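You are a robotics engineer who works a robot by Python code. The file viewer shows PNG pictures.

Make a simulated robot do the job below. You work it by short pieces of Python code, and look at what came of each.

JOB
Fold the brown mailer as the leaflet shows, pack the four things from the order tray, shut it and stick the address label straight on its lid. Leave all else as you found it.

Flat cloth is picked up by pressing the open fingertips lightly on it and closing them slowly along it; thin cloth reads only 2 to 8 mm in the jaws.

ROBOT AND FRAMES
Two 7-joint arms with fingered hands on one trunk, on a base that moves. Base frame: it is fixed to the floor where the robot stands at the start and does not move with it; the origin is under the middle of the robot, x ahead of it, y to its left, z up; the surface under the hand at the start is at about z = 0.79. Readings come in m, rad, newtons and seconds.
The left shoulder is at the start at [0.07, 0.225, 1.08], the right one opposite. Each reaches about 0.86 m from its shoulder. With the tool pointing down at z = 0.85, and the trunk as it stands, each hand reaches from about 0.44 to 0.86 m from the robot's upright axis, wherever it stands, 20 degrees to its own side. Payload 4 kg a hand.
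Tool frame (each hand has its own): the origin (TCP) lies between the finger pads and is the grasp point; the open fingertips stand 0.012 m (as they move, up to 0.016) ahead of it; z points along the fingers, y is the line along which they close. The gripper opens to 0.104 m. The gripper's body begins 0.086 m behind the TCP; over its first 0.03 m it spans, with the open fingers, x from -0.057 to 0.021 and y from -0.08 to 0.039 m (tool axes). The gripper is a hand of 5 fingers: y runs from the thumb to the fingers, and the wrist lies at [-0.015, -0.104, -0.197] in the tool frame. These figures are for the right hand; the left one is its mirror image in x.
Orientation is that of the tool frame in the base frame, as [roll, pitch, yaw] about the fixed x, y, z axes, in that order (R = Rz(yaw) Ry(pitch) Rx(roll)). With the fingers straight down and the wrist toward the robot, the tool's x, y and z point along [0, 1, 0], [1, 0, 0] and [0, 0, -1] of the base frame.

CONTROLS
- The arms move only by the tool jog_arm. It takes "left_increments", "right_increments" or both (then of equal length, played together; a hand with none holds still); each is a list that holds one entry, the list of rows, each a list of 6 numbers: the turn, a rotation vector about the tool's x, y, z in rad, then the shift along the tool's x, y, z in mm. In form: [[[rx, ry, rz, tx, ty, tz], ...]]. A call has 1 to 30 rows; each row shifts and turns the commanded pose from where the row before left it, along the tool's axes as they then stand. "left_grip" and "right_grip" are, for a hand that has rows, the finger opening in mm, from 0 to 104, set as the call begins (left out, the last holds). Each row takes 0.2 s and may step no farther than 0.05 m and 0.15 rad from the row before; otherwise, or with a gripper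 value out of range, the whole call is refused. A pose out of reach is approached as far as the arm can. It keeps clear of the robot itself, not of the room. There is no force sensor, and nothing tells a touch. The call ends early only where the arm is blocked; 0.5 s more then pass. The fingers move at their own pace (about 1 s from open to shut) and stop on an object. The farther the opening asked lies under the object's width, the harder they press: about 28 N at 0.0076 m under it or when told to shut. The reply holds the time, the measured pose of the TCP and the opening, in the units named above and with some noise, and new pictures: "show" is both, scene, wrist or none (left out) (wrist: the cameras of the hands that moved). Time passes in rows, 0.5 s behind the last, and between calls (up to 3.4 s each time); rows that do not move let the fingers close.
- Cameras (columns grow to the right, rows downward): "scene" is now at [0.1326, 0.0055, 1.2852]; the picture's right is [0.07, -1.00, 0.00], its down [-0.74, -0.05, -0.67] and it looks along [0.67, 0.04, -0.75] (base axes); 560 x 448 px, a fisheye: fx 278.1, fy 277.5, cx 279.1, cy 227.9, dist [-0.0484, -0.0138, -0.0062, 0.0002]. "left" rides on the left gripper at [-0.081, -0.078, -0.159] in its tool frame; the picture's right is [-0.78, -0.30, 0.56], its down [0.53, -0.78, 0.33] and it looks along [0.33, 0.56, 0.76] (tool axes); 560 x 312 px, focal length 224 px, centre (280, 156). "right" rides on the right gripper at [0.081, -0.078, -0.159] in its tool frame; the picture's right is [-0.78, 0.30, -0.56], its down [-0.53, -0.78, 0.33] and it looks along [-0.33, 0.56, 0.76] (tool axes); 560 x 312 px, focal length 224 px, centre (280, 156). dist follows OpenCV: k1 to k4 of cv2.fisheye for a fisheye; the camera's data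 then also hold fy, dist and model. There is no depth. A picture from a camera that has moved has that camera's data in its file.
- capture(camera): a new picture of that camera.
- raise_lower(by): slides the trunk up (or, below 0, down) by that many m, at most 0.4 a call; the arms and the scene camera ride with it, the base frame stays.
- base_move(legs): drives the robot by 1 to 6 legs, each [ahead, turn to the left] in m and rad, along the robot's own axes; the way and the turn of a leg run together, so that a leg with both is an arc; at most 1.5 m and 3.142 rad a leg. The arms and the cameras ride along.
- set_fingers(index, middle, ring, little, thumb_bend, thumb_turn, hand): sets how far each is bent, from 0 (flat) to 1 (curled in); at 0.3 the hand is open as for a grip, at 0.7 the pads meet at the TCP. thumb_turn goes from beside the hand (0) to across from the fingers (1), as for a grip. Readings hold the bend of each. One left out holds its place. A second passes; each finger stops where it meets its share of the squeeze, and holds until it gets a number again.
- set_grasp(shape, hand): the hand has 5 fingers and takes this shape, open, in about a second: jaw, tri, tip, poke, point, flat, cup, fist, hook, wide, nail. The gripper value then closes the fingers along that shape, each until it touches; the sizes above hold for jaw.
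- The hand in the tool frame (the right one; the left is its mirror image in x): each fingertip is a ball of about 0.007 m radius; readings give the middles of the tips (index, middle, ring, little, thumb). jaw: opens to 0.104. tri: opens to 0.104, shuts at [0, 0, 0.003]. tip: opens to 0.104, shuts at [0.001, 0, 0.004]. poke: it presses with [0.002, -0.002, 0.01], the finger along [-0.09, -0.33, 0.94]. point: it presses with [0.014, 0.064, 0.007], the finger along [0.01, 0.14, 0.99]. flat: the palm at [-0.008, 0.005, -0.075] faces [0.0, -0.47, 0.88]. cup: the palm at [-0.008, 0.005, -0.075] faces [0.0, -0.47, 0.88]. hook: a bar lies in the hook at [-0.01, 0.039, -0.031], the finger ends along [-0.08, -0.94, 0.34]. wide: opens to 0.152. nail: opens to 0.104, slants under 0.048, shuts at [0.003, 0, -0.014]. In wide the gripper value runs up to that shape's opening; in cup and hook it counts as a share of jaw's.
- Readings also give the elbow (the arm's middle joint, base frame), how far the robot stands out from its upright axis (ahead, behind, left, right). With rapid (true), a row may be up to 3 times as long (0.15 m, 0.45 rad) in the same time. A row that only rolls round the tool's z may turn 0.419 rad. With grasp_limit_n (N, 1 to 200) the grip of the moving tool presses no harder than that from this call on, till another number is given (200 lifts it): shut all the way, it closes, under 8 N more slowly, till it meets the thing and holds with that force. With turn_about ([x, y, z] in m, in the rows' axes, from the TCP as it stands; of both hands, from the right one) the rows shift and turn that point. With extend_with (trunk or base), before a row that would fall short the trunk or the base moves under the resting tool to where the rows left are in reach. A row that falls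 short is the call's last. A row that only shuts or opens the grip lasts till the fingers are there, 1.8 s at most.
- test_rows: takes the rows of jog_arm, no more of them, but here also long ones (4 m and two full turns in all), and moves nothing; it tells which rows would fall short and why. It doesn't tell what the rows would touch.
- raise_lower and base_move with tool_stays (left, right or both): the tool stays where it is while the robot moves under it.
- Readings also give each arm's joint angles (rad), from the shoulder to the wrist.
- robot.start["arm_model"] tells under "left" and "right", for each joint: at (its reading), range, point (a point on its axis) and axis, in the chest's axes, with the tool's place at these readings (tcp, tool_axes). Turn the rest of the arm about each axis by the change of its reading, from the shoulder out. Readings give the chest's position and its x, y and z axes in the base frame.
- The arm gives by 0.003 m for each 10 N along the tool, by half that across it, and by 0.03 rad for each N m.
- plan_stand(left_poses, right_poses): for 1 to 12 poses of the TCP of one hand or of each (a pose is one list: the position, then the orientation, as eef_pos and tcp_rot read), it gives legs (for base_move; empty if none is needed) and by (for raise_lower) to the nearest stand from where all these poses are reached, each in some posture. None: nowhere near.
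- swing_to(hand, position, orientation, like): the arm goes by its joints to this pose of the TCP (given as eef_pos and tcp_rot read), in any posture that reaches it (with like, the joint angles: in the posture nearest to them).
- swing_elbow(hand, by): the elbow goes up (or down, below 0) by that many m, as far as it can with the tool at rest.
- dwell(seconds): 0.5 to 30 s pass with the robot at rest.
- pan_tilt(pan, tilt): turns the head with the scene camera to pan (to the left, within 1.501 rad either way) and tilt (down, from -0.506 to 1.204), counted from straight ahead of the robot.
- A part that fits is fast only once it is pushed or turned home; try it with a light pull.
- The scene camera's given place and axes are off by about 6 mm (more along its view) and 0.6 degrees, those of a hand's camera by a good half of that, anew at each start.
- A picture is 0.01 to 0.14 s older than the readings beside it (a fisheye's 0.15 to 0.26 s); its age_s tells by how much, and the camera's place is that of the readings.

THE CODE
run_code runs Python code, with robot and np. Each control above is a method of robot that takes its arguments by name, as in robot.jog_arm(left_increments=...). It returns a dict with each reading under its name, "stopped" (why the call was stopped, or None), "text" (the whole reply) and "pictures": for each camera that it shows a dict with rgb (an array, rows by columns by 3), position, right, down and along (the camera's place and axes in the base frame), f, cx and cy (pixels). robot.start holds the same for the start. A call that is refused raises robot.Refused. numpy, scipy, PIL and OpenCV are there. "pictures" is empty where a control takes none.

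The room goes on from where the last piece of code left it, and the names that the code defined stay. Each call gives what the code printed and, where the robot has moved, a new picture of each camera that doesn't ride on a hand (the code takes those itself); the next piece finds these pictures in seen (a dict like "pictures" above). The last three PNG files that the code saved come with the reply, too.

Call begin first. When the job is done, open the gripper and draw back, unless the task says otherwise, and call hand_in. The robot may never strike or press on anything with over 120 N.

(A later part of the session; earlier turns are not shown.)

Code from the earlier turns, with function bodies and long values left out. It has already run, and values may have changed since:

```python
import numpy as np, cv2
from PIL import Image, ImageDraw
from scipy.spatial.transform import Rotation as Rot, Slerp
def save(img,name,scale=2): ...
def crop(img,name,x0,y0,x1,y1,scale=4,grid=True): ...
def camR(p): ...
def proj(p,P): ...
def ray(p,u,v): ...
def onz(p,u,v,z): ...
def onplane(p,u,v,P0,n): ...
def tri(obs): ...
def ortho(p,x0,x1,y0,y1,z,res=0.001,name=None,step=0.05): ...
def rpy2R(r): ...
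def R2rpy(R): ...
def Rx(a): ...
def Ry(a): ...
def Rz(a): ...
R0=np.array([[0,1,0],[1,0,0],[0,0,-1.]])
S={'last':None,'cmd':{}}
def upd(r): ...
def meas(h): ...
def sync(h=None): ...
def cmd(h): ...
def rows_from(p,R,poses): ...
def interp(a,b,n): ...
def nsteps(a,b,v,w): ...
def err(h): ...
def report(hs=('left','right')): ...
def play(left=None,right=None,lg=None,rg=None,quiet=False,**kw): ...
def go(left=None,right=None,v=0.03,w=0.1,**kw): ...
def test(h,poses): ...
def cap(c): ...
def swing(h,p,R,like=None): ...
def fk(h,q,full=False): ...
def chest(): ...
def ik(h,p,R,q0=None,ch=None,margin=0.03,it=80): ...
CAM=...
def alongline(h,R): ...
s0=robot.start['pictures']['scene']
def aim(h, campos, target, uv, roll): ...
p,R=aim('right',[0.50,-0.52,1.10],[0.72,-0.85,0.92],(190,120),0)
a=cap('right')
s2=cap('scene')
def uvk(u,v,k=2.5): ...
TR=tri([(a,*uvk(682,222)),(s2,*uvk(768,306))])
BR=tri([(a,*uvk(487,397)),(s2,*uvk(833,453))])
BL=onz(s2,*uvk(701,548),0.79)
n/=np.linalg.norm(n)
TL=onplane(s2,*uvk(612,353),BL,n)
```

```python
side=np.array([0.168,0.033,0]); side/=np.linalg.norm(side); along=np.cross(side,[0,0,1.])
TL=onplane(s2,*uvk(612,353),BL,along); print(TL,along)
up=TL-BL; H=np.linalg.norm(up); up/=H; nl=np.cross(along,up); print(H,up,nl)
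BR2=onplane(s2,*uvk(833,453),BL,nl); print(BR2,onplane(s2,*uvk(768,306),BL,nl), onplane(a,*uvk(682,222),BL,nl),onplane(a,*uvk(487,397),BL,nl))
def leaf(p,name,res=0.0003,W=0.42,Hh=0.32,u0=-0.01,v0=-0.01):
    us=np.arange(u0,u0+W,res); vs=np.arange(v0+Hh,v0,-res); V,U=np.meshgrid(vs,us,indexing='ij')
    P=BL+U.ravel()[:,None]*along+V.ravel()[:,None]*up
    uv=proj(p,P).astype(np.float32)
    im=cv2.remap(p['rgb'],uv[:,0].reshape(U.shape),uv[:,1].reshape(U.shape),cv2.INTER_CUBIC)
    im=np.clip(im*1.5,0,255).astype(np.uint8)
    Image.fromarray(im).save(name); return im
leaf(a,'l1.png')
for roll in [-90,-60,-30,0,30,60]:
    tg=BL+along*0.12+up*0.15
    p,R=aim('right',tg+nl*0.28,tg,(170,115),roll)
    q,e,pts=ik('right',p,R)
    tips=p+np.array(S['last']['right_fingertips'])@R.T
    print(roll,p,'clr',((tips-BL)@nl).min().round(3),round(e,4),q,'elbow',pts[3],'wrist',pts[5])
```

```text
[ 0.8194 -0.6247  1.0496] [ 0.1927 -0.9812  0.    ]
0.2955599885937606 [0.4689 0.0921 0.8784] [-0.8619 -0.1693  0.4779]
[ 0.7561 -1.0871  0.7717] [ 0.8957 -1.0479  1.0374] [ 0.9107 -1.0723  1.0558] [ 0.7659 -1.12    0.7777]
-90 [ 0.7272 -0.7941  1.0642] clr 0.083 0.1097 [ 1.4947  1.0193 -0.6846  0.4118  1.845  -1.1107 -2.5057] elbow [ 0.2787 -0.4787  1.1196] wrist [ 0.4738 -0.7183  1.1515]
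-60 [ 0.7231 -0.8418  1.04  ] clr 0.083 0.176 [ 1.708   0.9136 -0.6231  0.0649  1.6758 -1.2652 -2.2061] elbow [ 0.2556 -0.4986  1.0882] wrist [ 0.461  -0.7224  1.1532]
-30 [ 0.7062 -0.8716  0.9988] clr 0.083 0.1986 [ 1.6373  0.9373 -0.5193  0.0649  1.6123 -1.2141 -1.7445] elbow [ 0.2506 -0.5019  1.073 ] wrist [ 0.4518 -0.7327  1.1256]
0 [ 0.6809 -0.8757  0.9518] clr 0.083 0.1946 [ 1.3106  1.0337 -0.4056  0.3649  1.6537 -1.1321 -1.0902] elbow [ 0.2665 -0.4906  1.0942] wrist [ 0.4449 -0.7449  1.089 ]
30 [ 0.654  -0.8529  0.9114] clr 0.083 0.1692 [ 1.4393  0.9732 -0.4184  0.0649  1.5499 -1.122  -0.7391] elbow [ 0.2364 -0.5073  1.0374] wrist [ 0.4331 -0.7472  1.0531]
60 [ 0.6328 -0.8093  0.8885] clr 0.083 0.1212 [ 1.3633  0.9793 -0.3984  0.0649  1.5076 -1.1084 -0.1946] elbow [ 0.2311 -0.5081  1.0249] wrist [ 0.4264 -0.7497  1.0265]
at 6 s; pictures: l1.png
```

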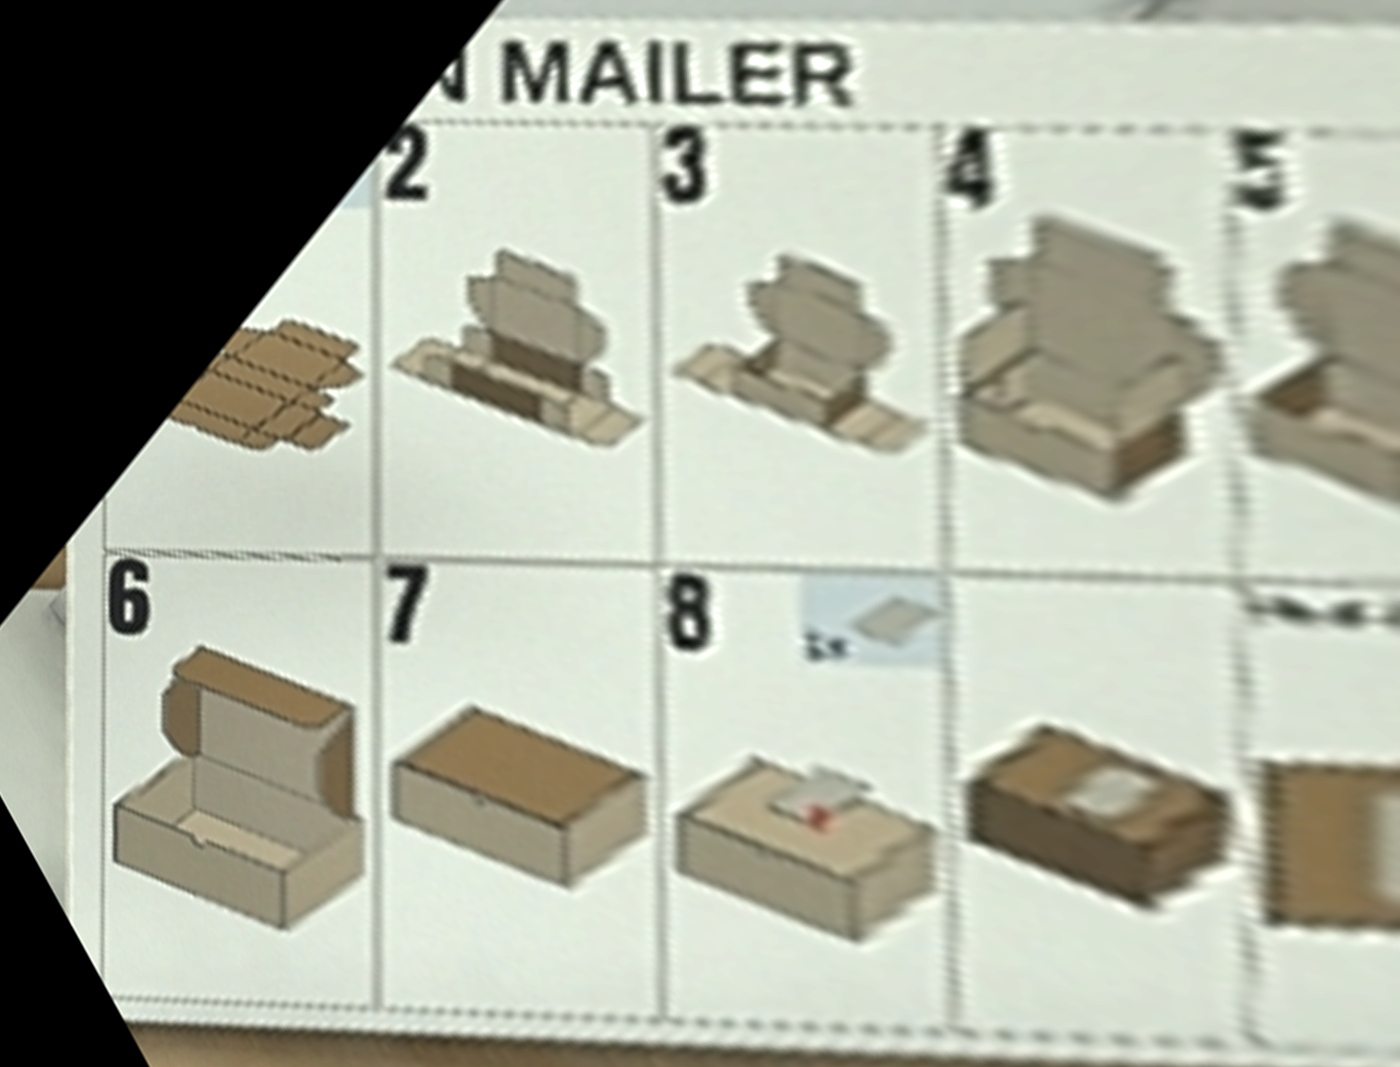

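```python
def search(tg,uvs,cands):
    out=[]
    for cp in cands:
        for uv in uvs:
            for roll in [-60,-30,0,30]:
                p,R=aim('right',cp,tg,uv,roll)
                if np.linalg.norm(p+R@np.array([-0.015,-0.104,-0.197])-np.array([0.07,-0.225,1.08]))>0.62: continue
                q,e,pts=ik('right',p,R,it=30)
                tips=p+np.array(S['last']['right_fingertips'])@R.T
                clr=((tips-BL)@nl).min()
                if e<1e-3 and clr>0.06:
                    d=np.array(cp)-tg; D=np.linalg.norm(d)
                    out.append(((d@nl)/D**3,cp,uv,roll,p,R,clr,q))
    out.sort(key=lambda x:-x[0]); return out
cands=[(x,y,z) for x in [0.45,0.5,0.55,0.6] for y in [-0.6,-0.65,-0.7,-0.75] for z in [1.0,1.06,1.12]]
o1=search(BL+along*0.38+up*0.08,[(190,120),(230,80)],cands)
for o in o1[:4]: print(o[:5],o[6:])
o2=search(BL+along*0.15+up*0.2,[(190,120),(230,80),(130,130)],cands)
for o in o2[:4]: print(o[:5],o[6:])
```

```text
(np.float64(2.841806669170077), (0.5, -0.7, 1.0), (190, 120), -30, array([ 0.5839, -0.8749,  1.0167])) (np.float64(0.18272558657679996), array([ 1.5083,  1.2272, -1.3951,  0.6623,  0.8472, -0.329 , -0.4292]))
(np.float64(2.841806669170077), (0.5, -0.7, 1.0), (190, 120), 0, array([ 0.5546, -0.8859,  0.9805])) (np.float64(0.21042798436161253), array([ 1.3839,  1.3177, -1.3686,  0.7346,  0.6001, -0.291 ,  0.3942]))
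(np.float64(2.841806669170077), (0.5, -0.7, 1.0), (190, 120), 30, array([ 0.5403, -0.8792,  0.9354])) (np.float64(0.22064035379395233), array([ 1.24  ,  1.3762, -1.3817,  0.8221,  0.2752, -0.3225,  1.3512]))
(np.float64(2.841806669170077), (0.5, -0.7, 1.0), (230, 80), 0, array([ 0.5313, -0.8819,  0.9379])) (np.float64(0.20658238046567245), array([ 1.3815,  1.2899, -1.338 ,  0.679 ,  0.9134, -0.4964,  0.1546]))
(np.float64(8.97771305793674), (0.55, -0.65, 1.0), (190, 120), -60, array([ 0.6928, -0.7663,  1.0632])) (np.float64(0.09211198654191215), array([ 1.7479,  1.1405, -1.8664,  0.7601,  0.7052,  0.0046, -0.2951]))
(np.float64(8.97771305793674), (0.55, -0.65, 1.0), (230, 80), -60, array([ 0.6684, -0.7984,  1.0436])) (np.float64(0.10580557353084878), array([ 1.5603,  1.1231, -1.4743,  0.7305,  0.6801, -0.2839, -0.4518]))
(np.float64(8.97771305793674), (0.55, -0.65, 1.0), (130, 130), -60, array([ 0.6898, -0.7472,  1.0945])) (np.float64(0.11285142056768323), array([ 1.2151,  1.1699, -0.9124,  0.8569, -0.3453,  0.0958,  0.3081]))
(np.float64(8.97771305793674), (0.55, -0.65, 1.0), (130, 130), -30, array([ 0.6623, -0.7937,  1.0682])) (np.float64(0.14887527714336565), array([ 0.9453,  1.0473, -0.2855,  0.7715, -0.9509,  0.1209,  1.0274]))
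at 6 s; pictures: none, as the robot has not moved
```

```python
p,R=aim('right',(0.5,-0.68,1.02),BL+along*0.33+up*0.10,(190,120),-20)
print(test('right',[(p,R)]))
go(right=(p,R),v=0.025)
b=cap('right'); save(b['rgb'],'b.png',2.5)
leaf(b,'l2.png',res=0.00035,W=0.48)
p,R=aim('right',(0.53,-0.62,1.05),BL+along*0.17+up*0.2,(170,120),-25)
print(test('right',[(p,R)]))
go(right=(p,R),v=0.025)
c=cap('right'); leaf(c,'l3.png',res=0.00035,W=0.48)
```

```text
every row is in reach
right fingertips at the last pose, as now bent (base frame): [[0.635, -0.857, 1.035], [0.631, -0.868, 1.048], [0.625, -0.875, 1.063], [0.614, -0.869, 1.084], [0.525, -0.857, 0.996]]
right p [ 0.5796 -0.8578  1.0179] err mm [-0.5 -0.3 -2.4] deg [ 0.3 -0.1 -0.2] w 0.1038 q [ 1.45  1.3  -1.31  0.79  0.82 -0.38 -0.22]
every row is in reach
right fingertips at the last pose, as now bent (base frame): [[0.688, -0.771, 1.098], [0.683, -0.782, 1.11], [0.676, -0.789, 1.124], [0.661, -0.784, 1.142], [0.587, -0.791, 1.041]]
right p [ 0.6366 -0.7806  1.073 ] err mm [-0.1  0.7 -0.2] deg [ 0.   0.1 -0.2] w 0.1038 q [ 1.4   1.31 -1.19  1.01  0.58 -0.33  0.03]
at 9 s; pictures: scene, b.png, l2.png, l3.png
```

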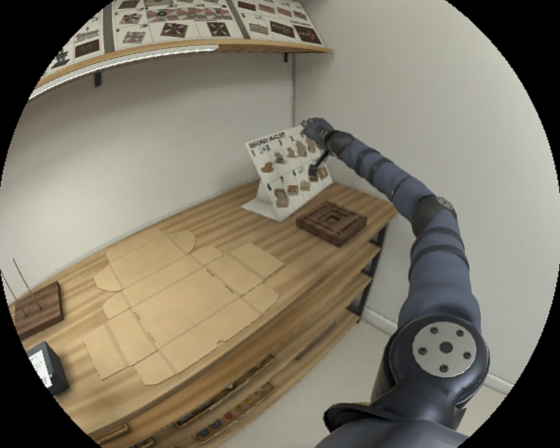

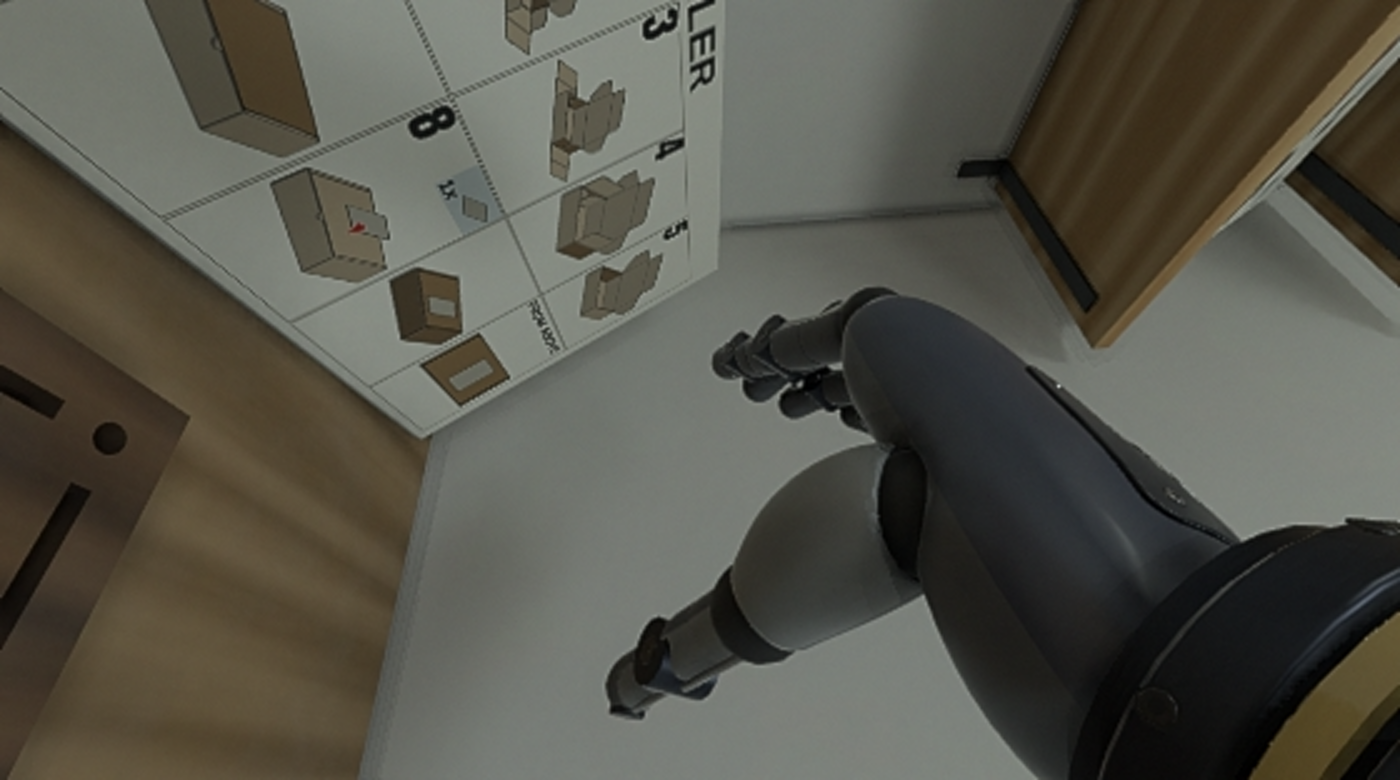

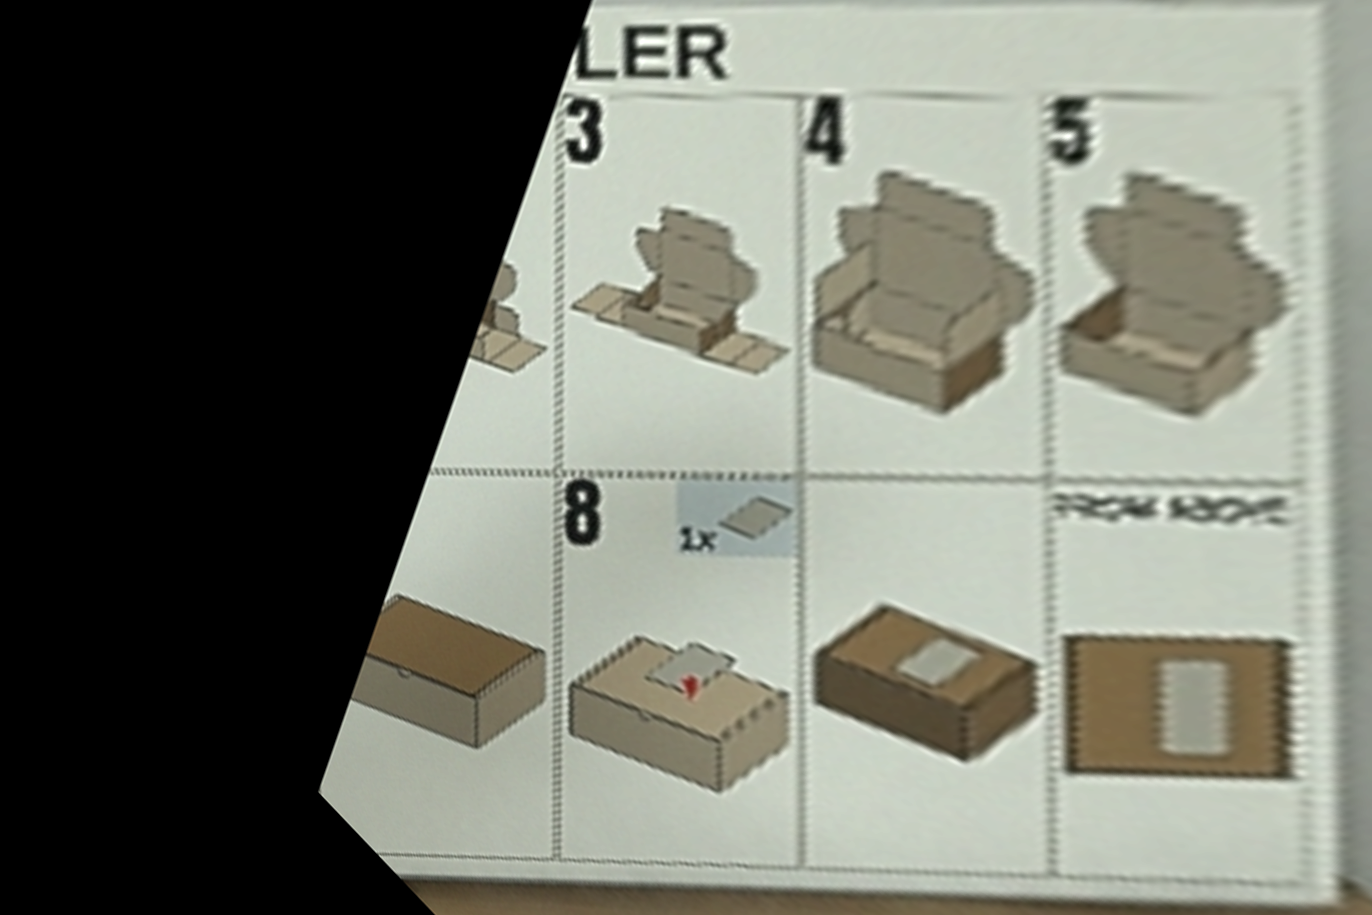

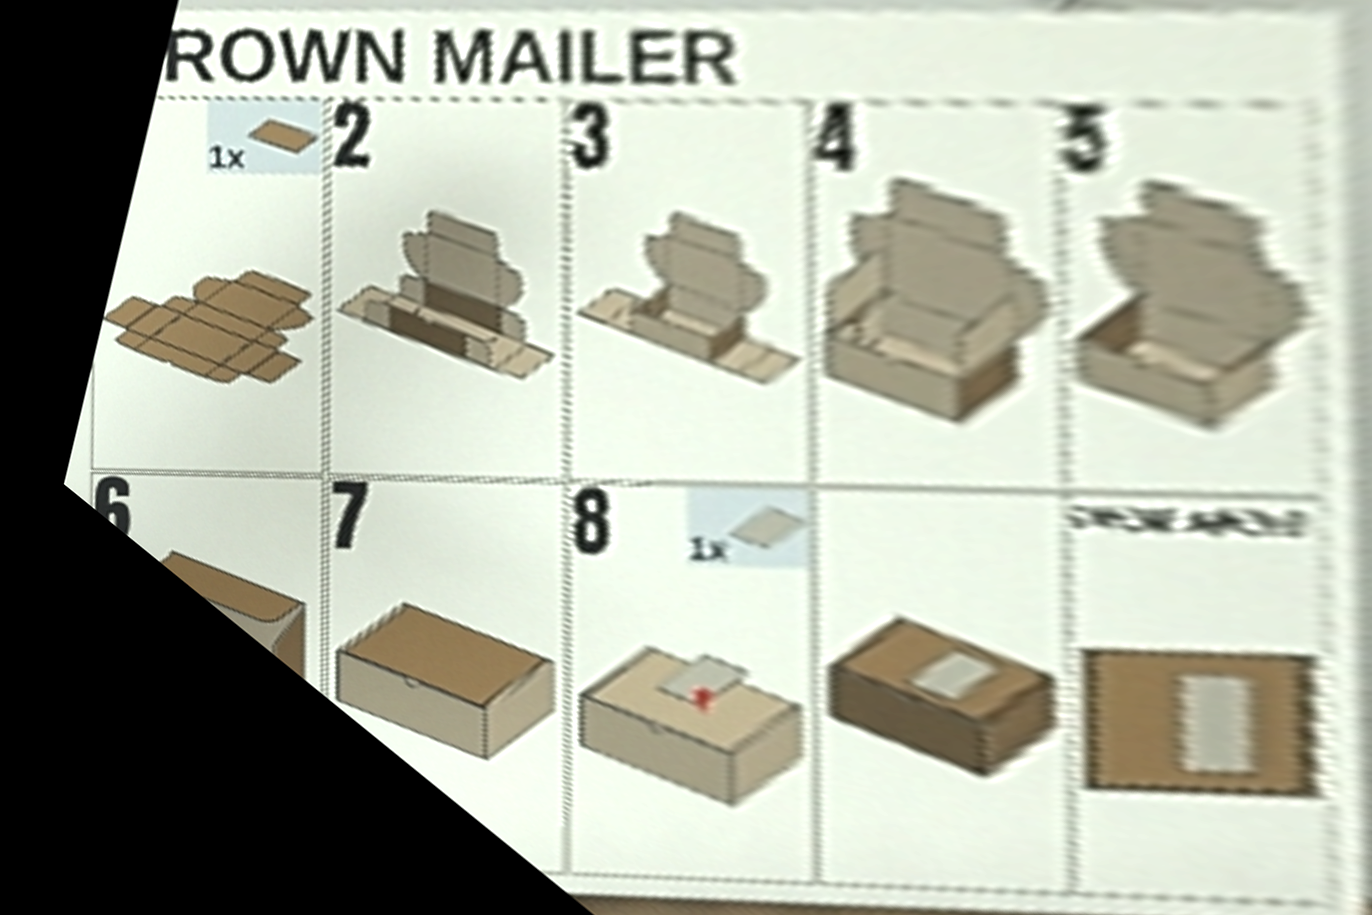

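```python
go(right=([0.53,-0.55,1.08],Rz(-20)@Ry(-20)@R0),v=0.03)
views=[]
Rv=Ry(-15)@R0
go(right=([0.58,-0.42,1.0],Rv),v=0.035); views.append(cap('right'))
r=upd(robot.pan_tilt(pan=-0.3,tilt=0.85)); s3=r['pictures']['scene']
go(right=([0.55,-0.50,0.90],Rv),v=0.03); views.append(cap('right'))
go(right=([0.55,-0.30,0.90],Rv),v=0.03); views.append(cap('right'))
for i,v in enumerate(views): save(v['rgb'],'v%d.png'%i,2.5)
```

```text
right p [ 0.5295 -0.5507  1.081 ] err mm [-0.5 -0.7  1. ] deg [-0.  -0.3  0. ] w 0.1038 q [ 1.46  1.56 -1.    1.78  1.14 -1.17  0.58]
right p [ 0.5808 -0.4205  0.9989] err mm [ 0.8 -0.5 -1.1] deg [-0.2 -0.   0. ] w 0.1038 q [ 1.33  1.38 -1.07  1.83  1.18 -1.02  0.51]
right p [ 0.5499 -0.4993  0.8981] err mm [-0.1  0.7 -1.9] deg [-0.2 -0.2  0. ] w 0.1038 q [ 1.11  1.57 -1.18  1.77  1.29 -0.62  0.34]
right p [ 0.5504 -0.3018  0.8997] err mm [ 0.4 -1.8 -0.3] deg [-0.1 -0.3  0.2] w 0.1038 q [ 1.19  1.28 -1.2   2.15  0.74 -1.07  1.02]
at 18 s; pictures: scene, v0.png, v1.png, v2.png
```

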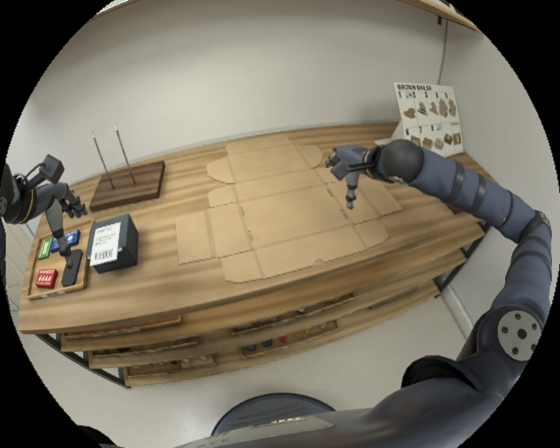

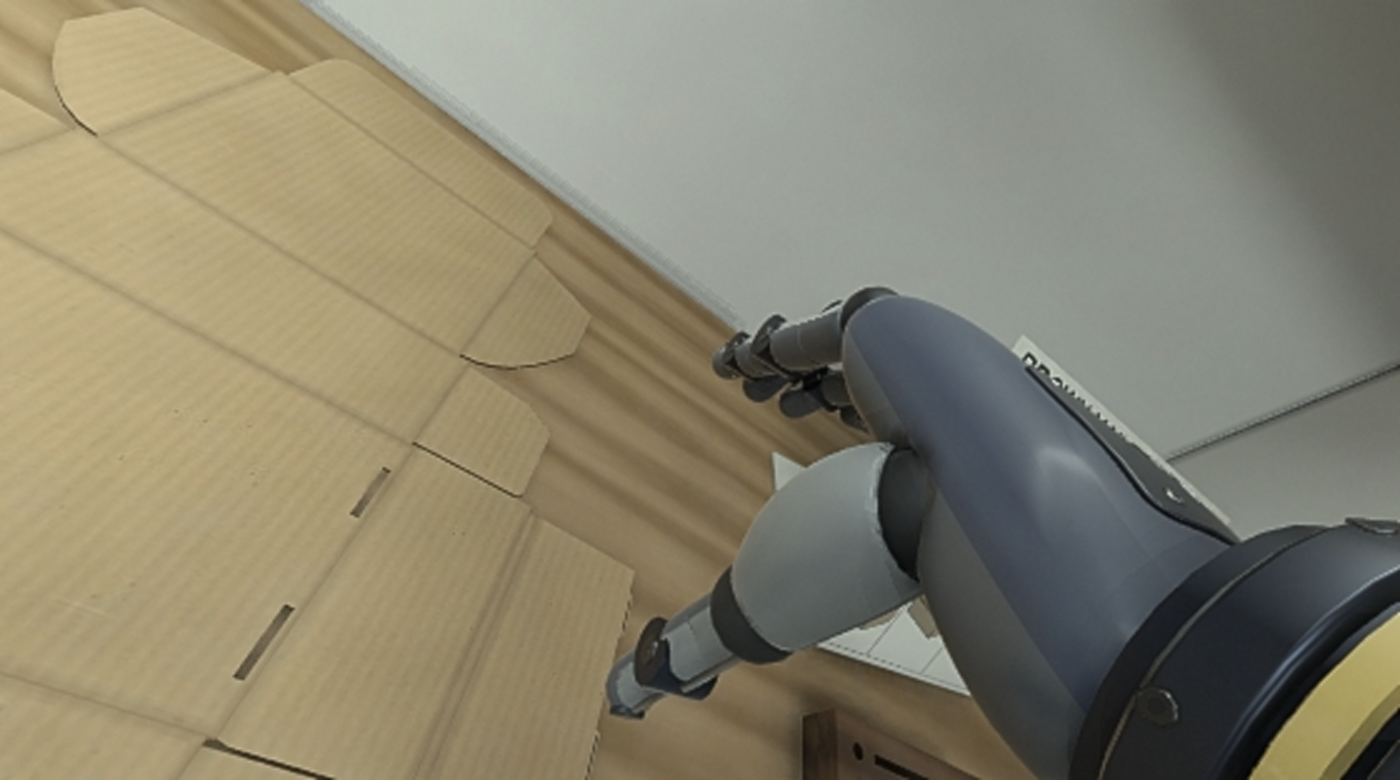

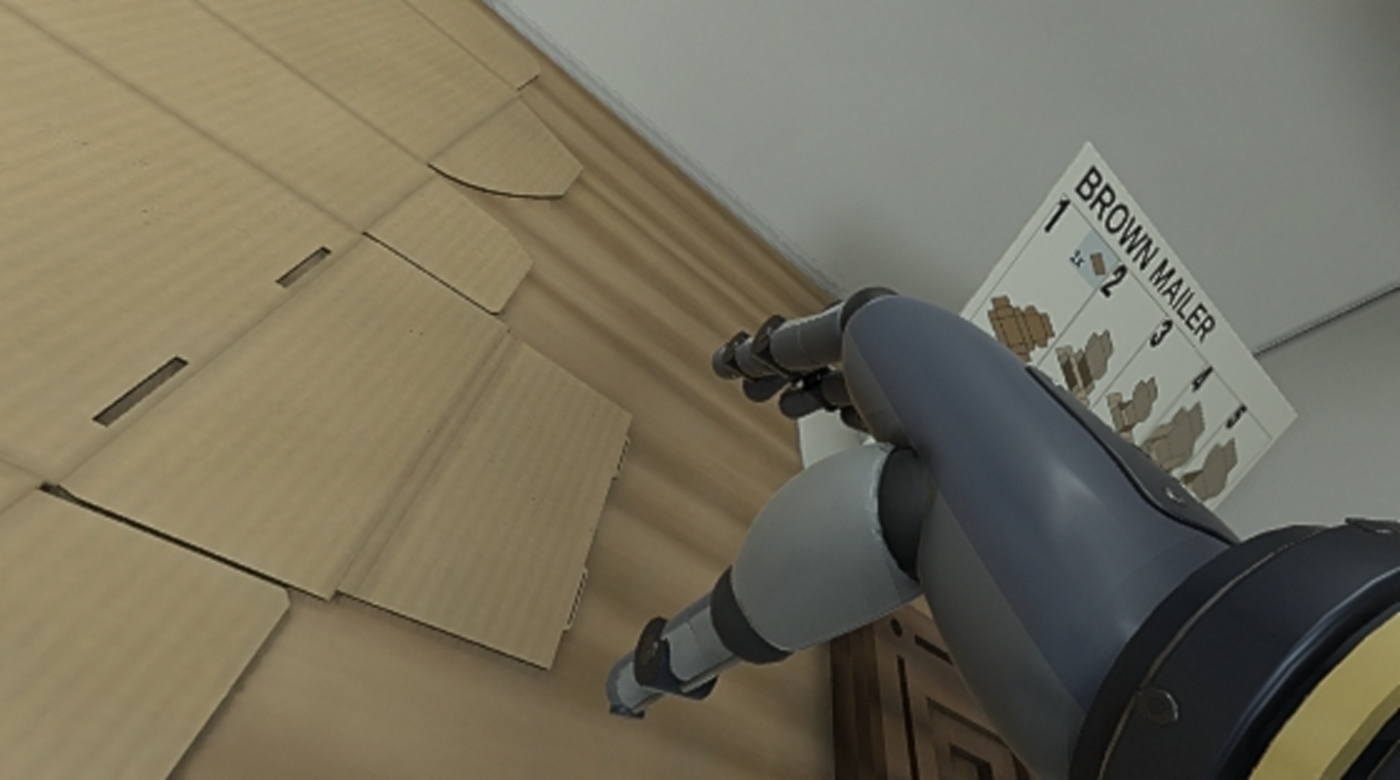

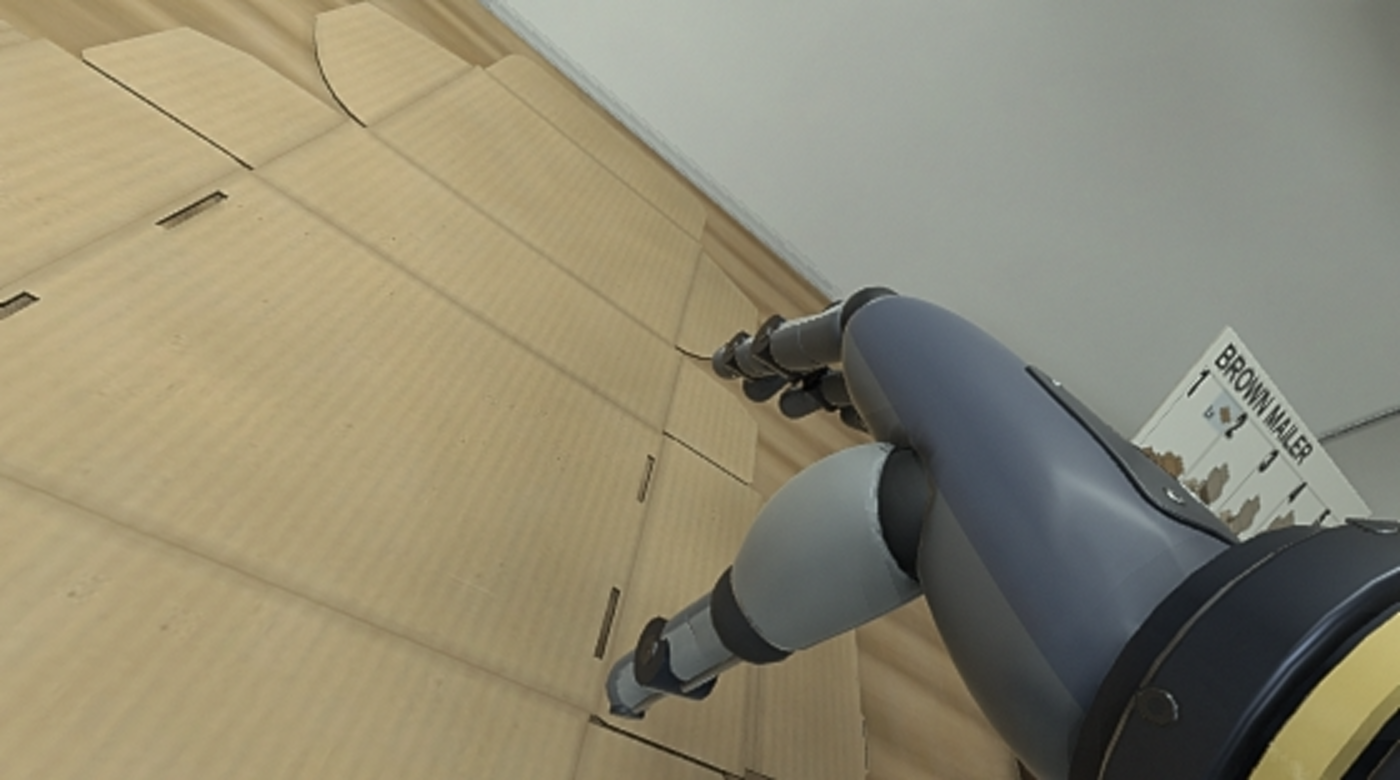

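```python
F={'rr_slot_far':[(0,387,469),(1,327,249),(2,652,457)],
'rr_slot_near':[(0,355,516),(1,281,285),(2,643,500)],
'rf_slot_far':[(0,288,606),(1,181,359),(2,616,589)],
'rf_slot_near':[(0,240,679),(1,100,423),(2,599,658)],
'rr_ear':[(0,520,496),(1,497,313),(2,752,487)],
'r_inner_far':[(0,635,571),(1,632,414)],
'r_dust':[(0,590,321),(1,582,168)],
'l_dust':[(0,93,20),(2,317,16)],
'base_rr':[(0,413,443),(1,363,233),(2,664,432)],
'base_rf':[(0,205,743),(1,41,487),(2,591,718)],
'dust_root_r':[(0,461,355),(1,429,164),(2,677,347)],
'dust_root_l':[(0,96,134),(2,365,126)],
'tuck_root_l':[(0,285,73),(2,484,68)],
}
for k_,o in F.items():
    X,e=tri([(views[i],*uvk(u,v)) for i,u,v in o]); print(k_,X,np.round(np.array(e)*1000,1))
go(right=([0.52,-0.40,1.0],Rv),left=([0.55,0.13,0.97],Rv),v=0.03)
views.append(cap('left'))
go(left=([0.52,0.06,0.90],Rv),v=0.03)
views.append(cap('left'))
go(left=([0.56,-0.03,0.98],Rv),v=0.03)
views.append(cap('left'))
for i in (3,4,5): save(views[i]['rgb'],'v%d.png'%i,2.5)
```

```text
rr_slot_far [ 0.6524 -0.3301  0.7947] [1.2 0.5 0.8]
rr_slot_near [ 0.6185 -0.3309  0.7963] [1.  0.7 0.5]
rf_slot_far [ 0.5656 -0.3301  0.7947] [1.1 0.7 0.9]
rf_slot_near [ 0.5322 -0.3312  0.7948] [0.6 0.4 0.6]
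rr_ear [ 0.6788 -0.4097  0.7947] [1.8 1.3 1.6]
r_inner_far [ 0.6702 -0.5078  0.7942] [0.4 0.4]
r_dust [ 0.875  -0.3974  0.7977] [0.7 0.7]
l_dust [0.8751 0.0096 0.7651] [1.2 1.2]
base_rr [ 0.6766 -0.3338  0.794 ] [1.4 0.7 0.8]
base_rf [ 0.5083 -0.3349  0.7943] [0.8 0.5 0.4]
dust_root_r [ 0.7595 -0.326   0.7948] [1.8 0.9 1. ]
dust_root_l [ 0.7597 -0.0876  0.7937] [0.8 0.8]
tuck_root_l [ 0.9152 -0.093   0.7965] [0.9 0.9]
left p [0.5482 0.129  0.9692] err mm [-1.8 -1.  -0.8] deg [ 0.1 -0.   0. ] w 0.1039 q [ 1.21  0.66 -0.98  2.15  0.62 -1.71  1.1 ]
right p [ 0.5169 -0.3987  0.9982] err mm [-3.1  1.3 -1.8] deg [-0.1 -0.3  0.2] w 0.1038 q [ 1.32  1.54 -1.06  2.08  1.19 -1.03  0.63]
left p [0.519  0.0595 0.8996] err mm [-1.  -0.5 -0.4] deg [ 0.1 -0.   0. ] w 0.1039 q [ 1.12  0.5  -1.16  2.17  0.4  -1.78  1.27]
left p [ 0.5617 -0.0302  0.9804] err mm [ 1.7 -0.2  0.4] deg [0.1 0.1 0. ] w 0.1039 q [ 1.37  0.19 -1.16  1.84  0.52 -1.83  1.25]
at 22 s; pictures: scene, v3.png, v4.png, v5.png
```

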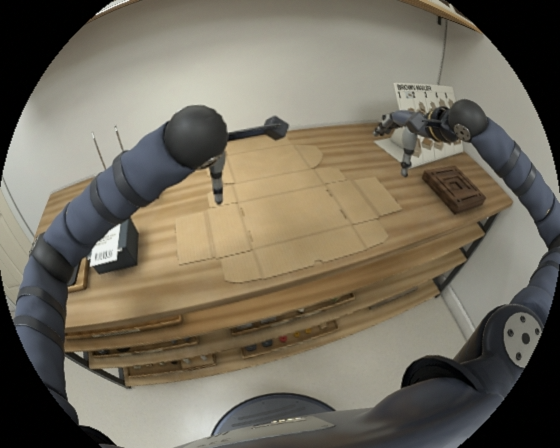

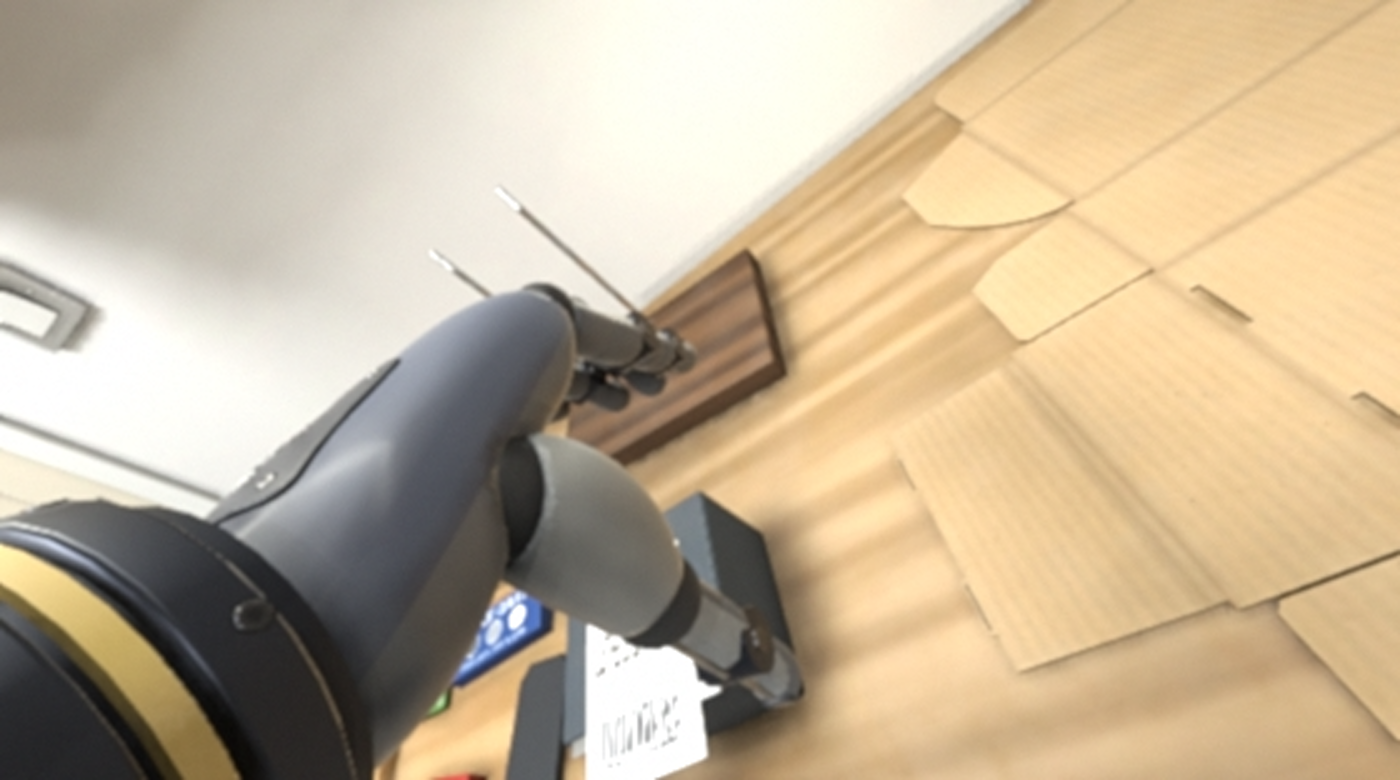

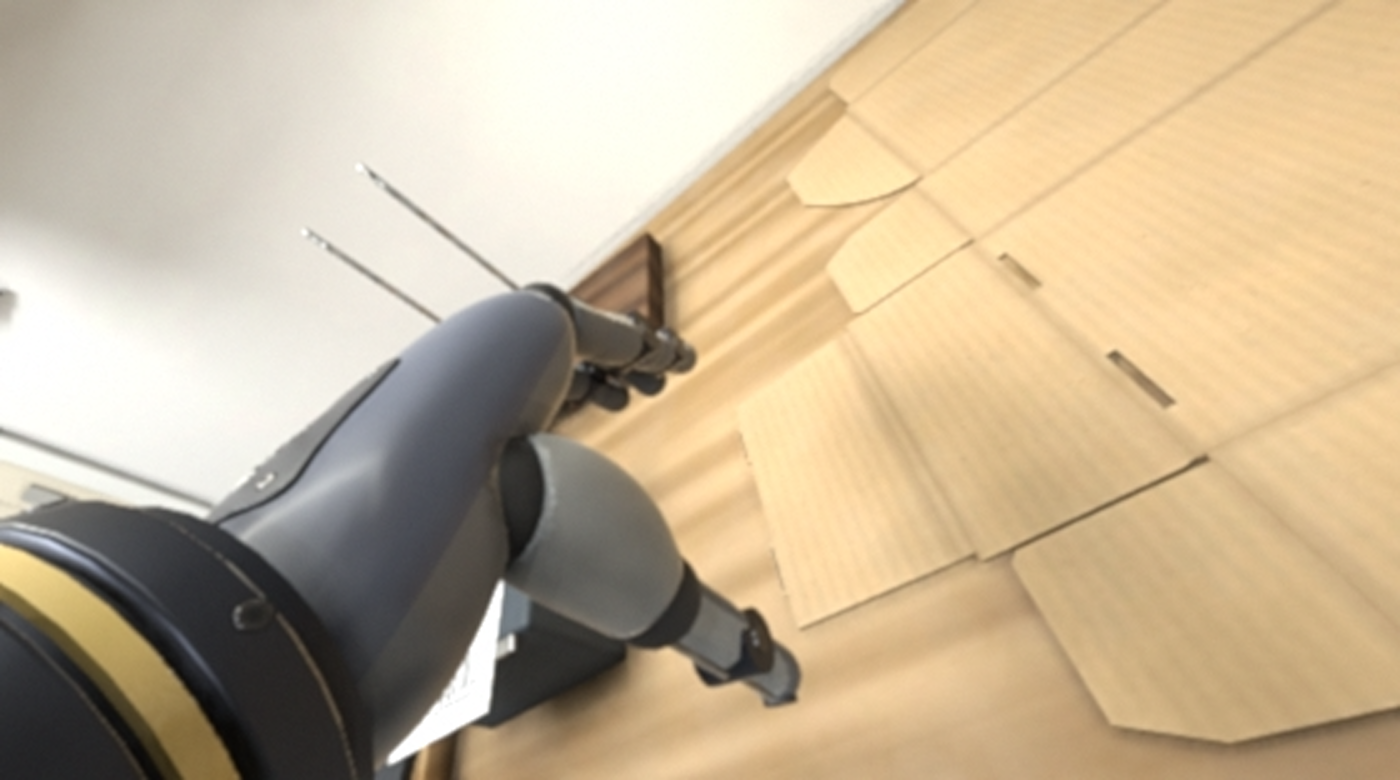

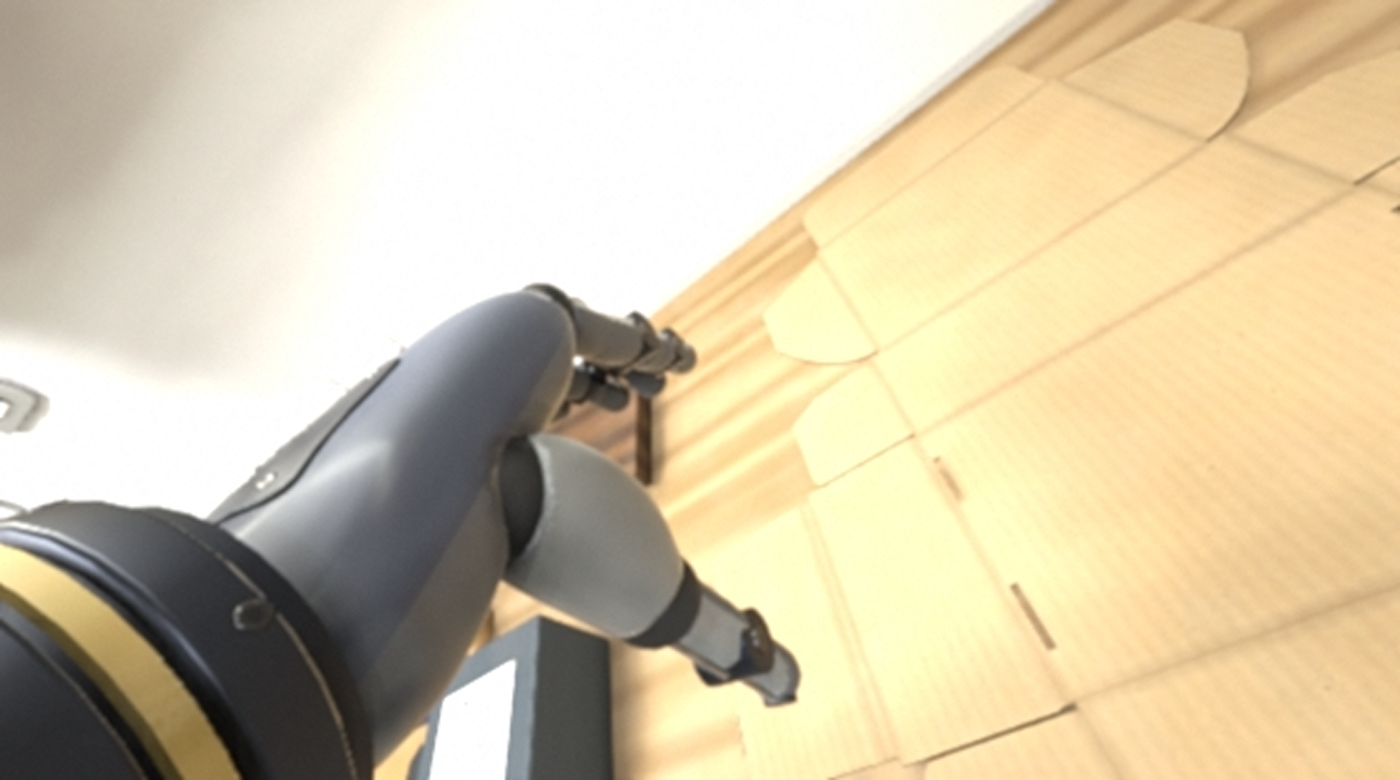

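```python
go(left=([0.48,0.25,1.0],Rv),right=([0.48,-0.52,1.02],Rv),v=0.035)
s4=cap('scene')
crop(s4['rgb'],'c4.png',160,125,410,295,5.5)
crop(s0['rgb'],'c0.png',240,135,490,295,5.5)
```

```text
left p [0.4792 0.2491 1.0026] err mm [-0.8 -0.9  2.6] deg [-0.  -0.1 -0.1] w 0.1039 q [ 1.13  1.15 -0.74  2.39  0.94 -1.57  1.02]
right p [ 0.4804 -0.5186  1.0199] err mm [ 0.4  1.4 -0.1] deg [-0.2 -0.2  0.1] w 0.1038 q [ 1.32  1.77 -1.05  1.86  1.57 -0.91  0.15]
at 24 s; pictures: scene, c4.png, c0.png
```

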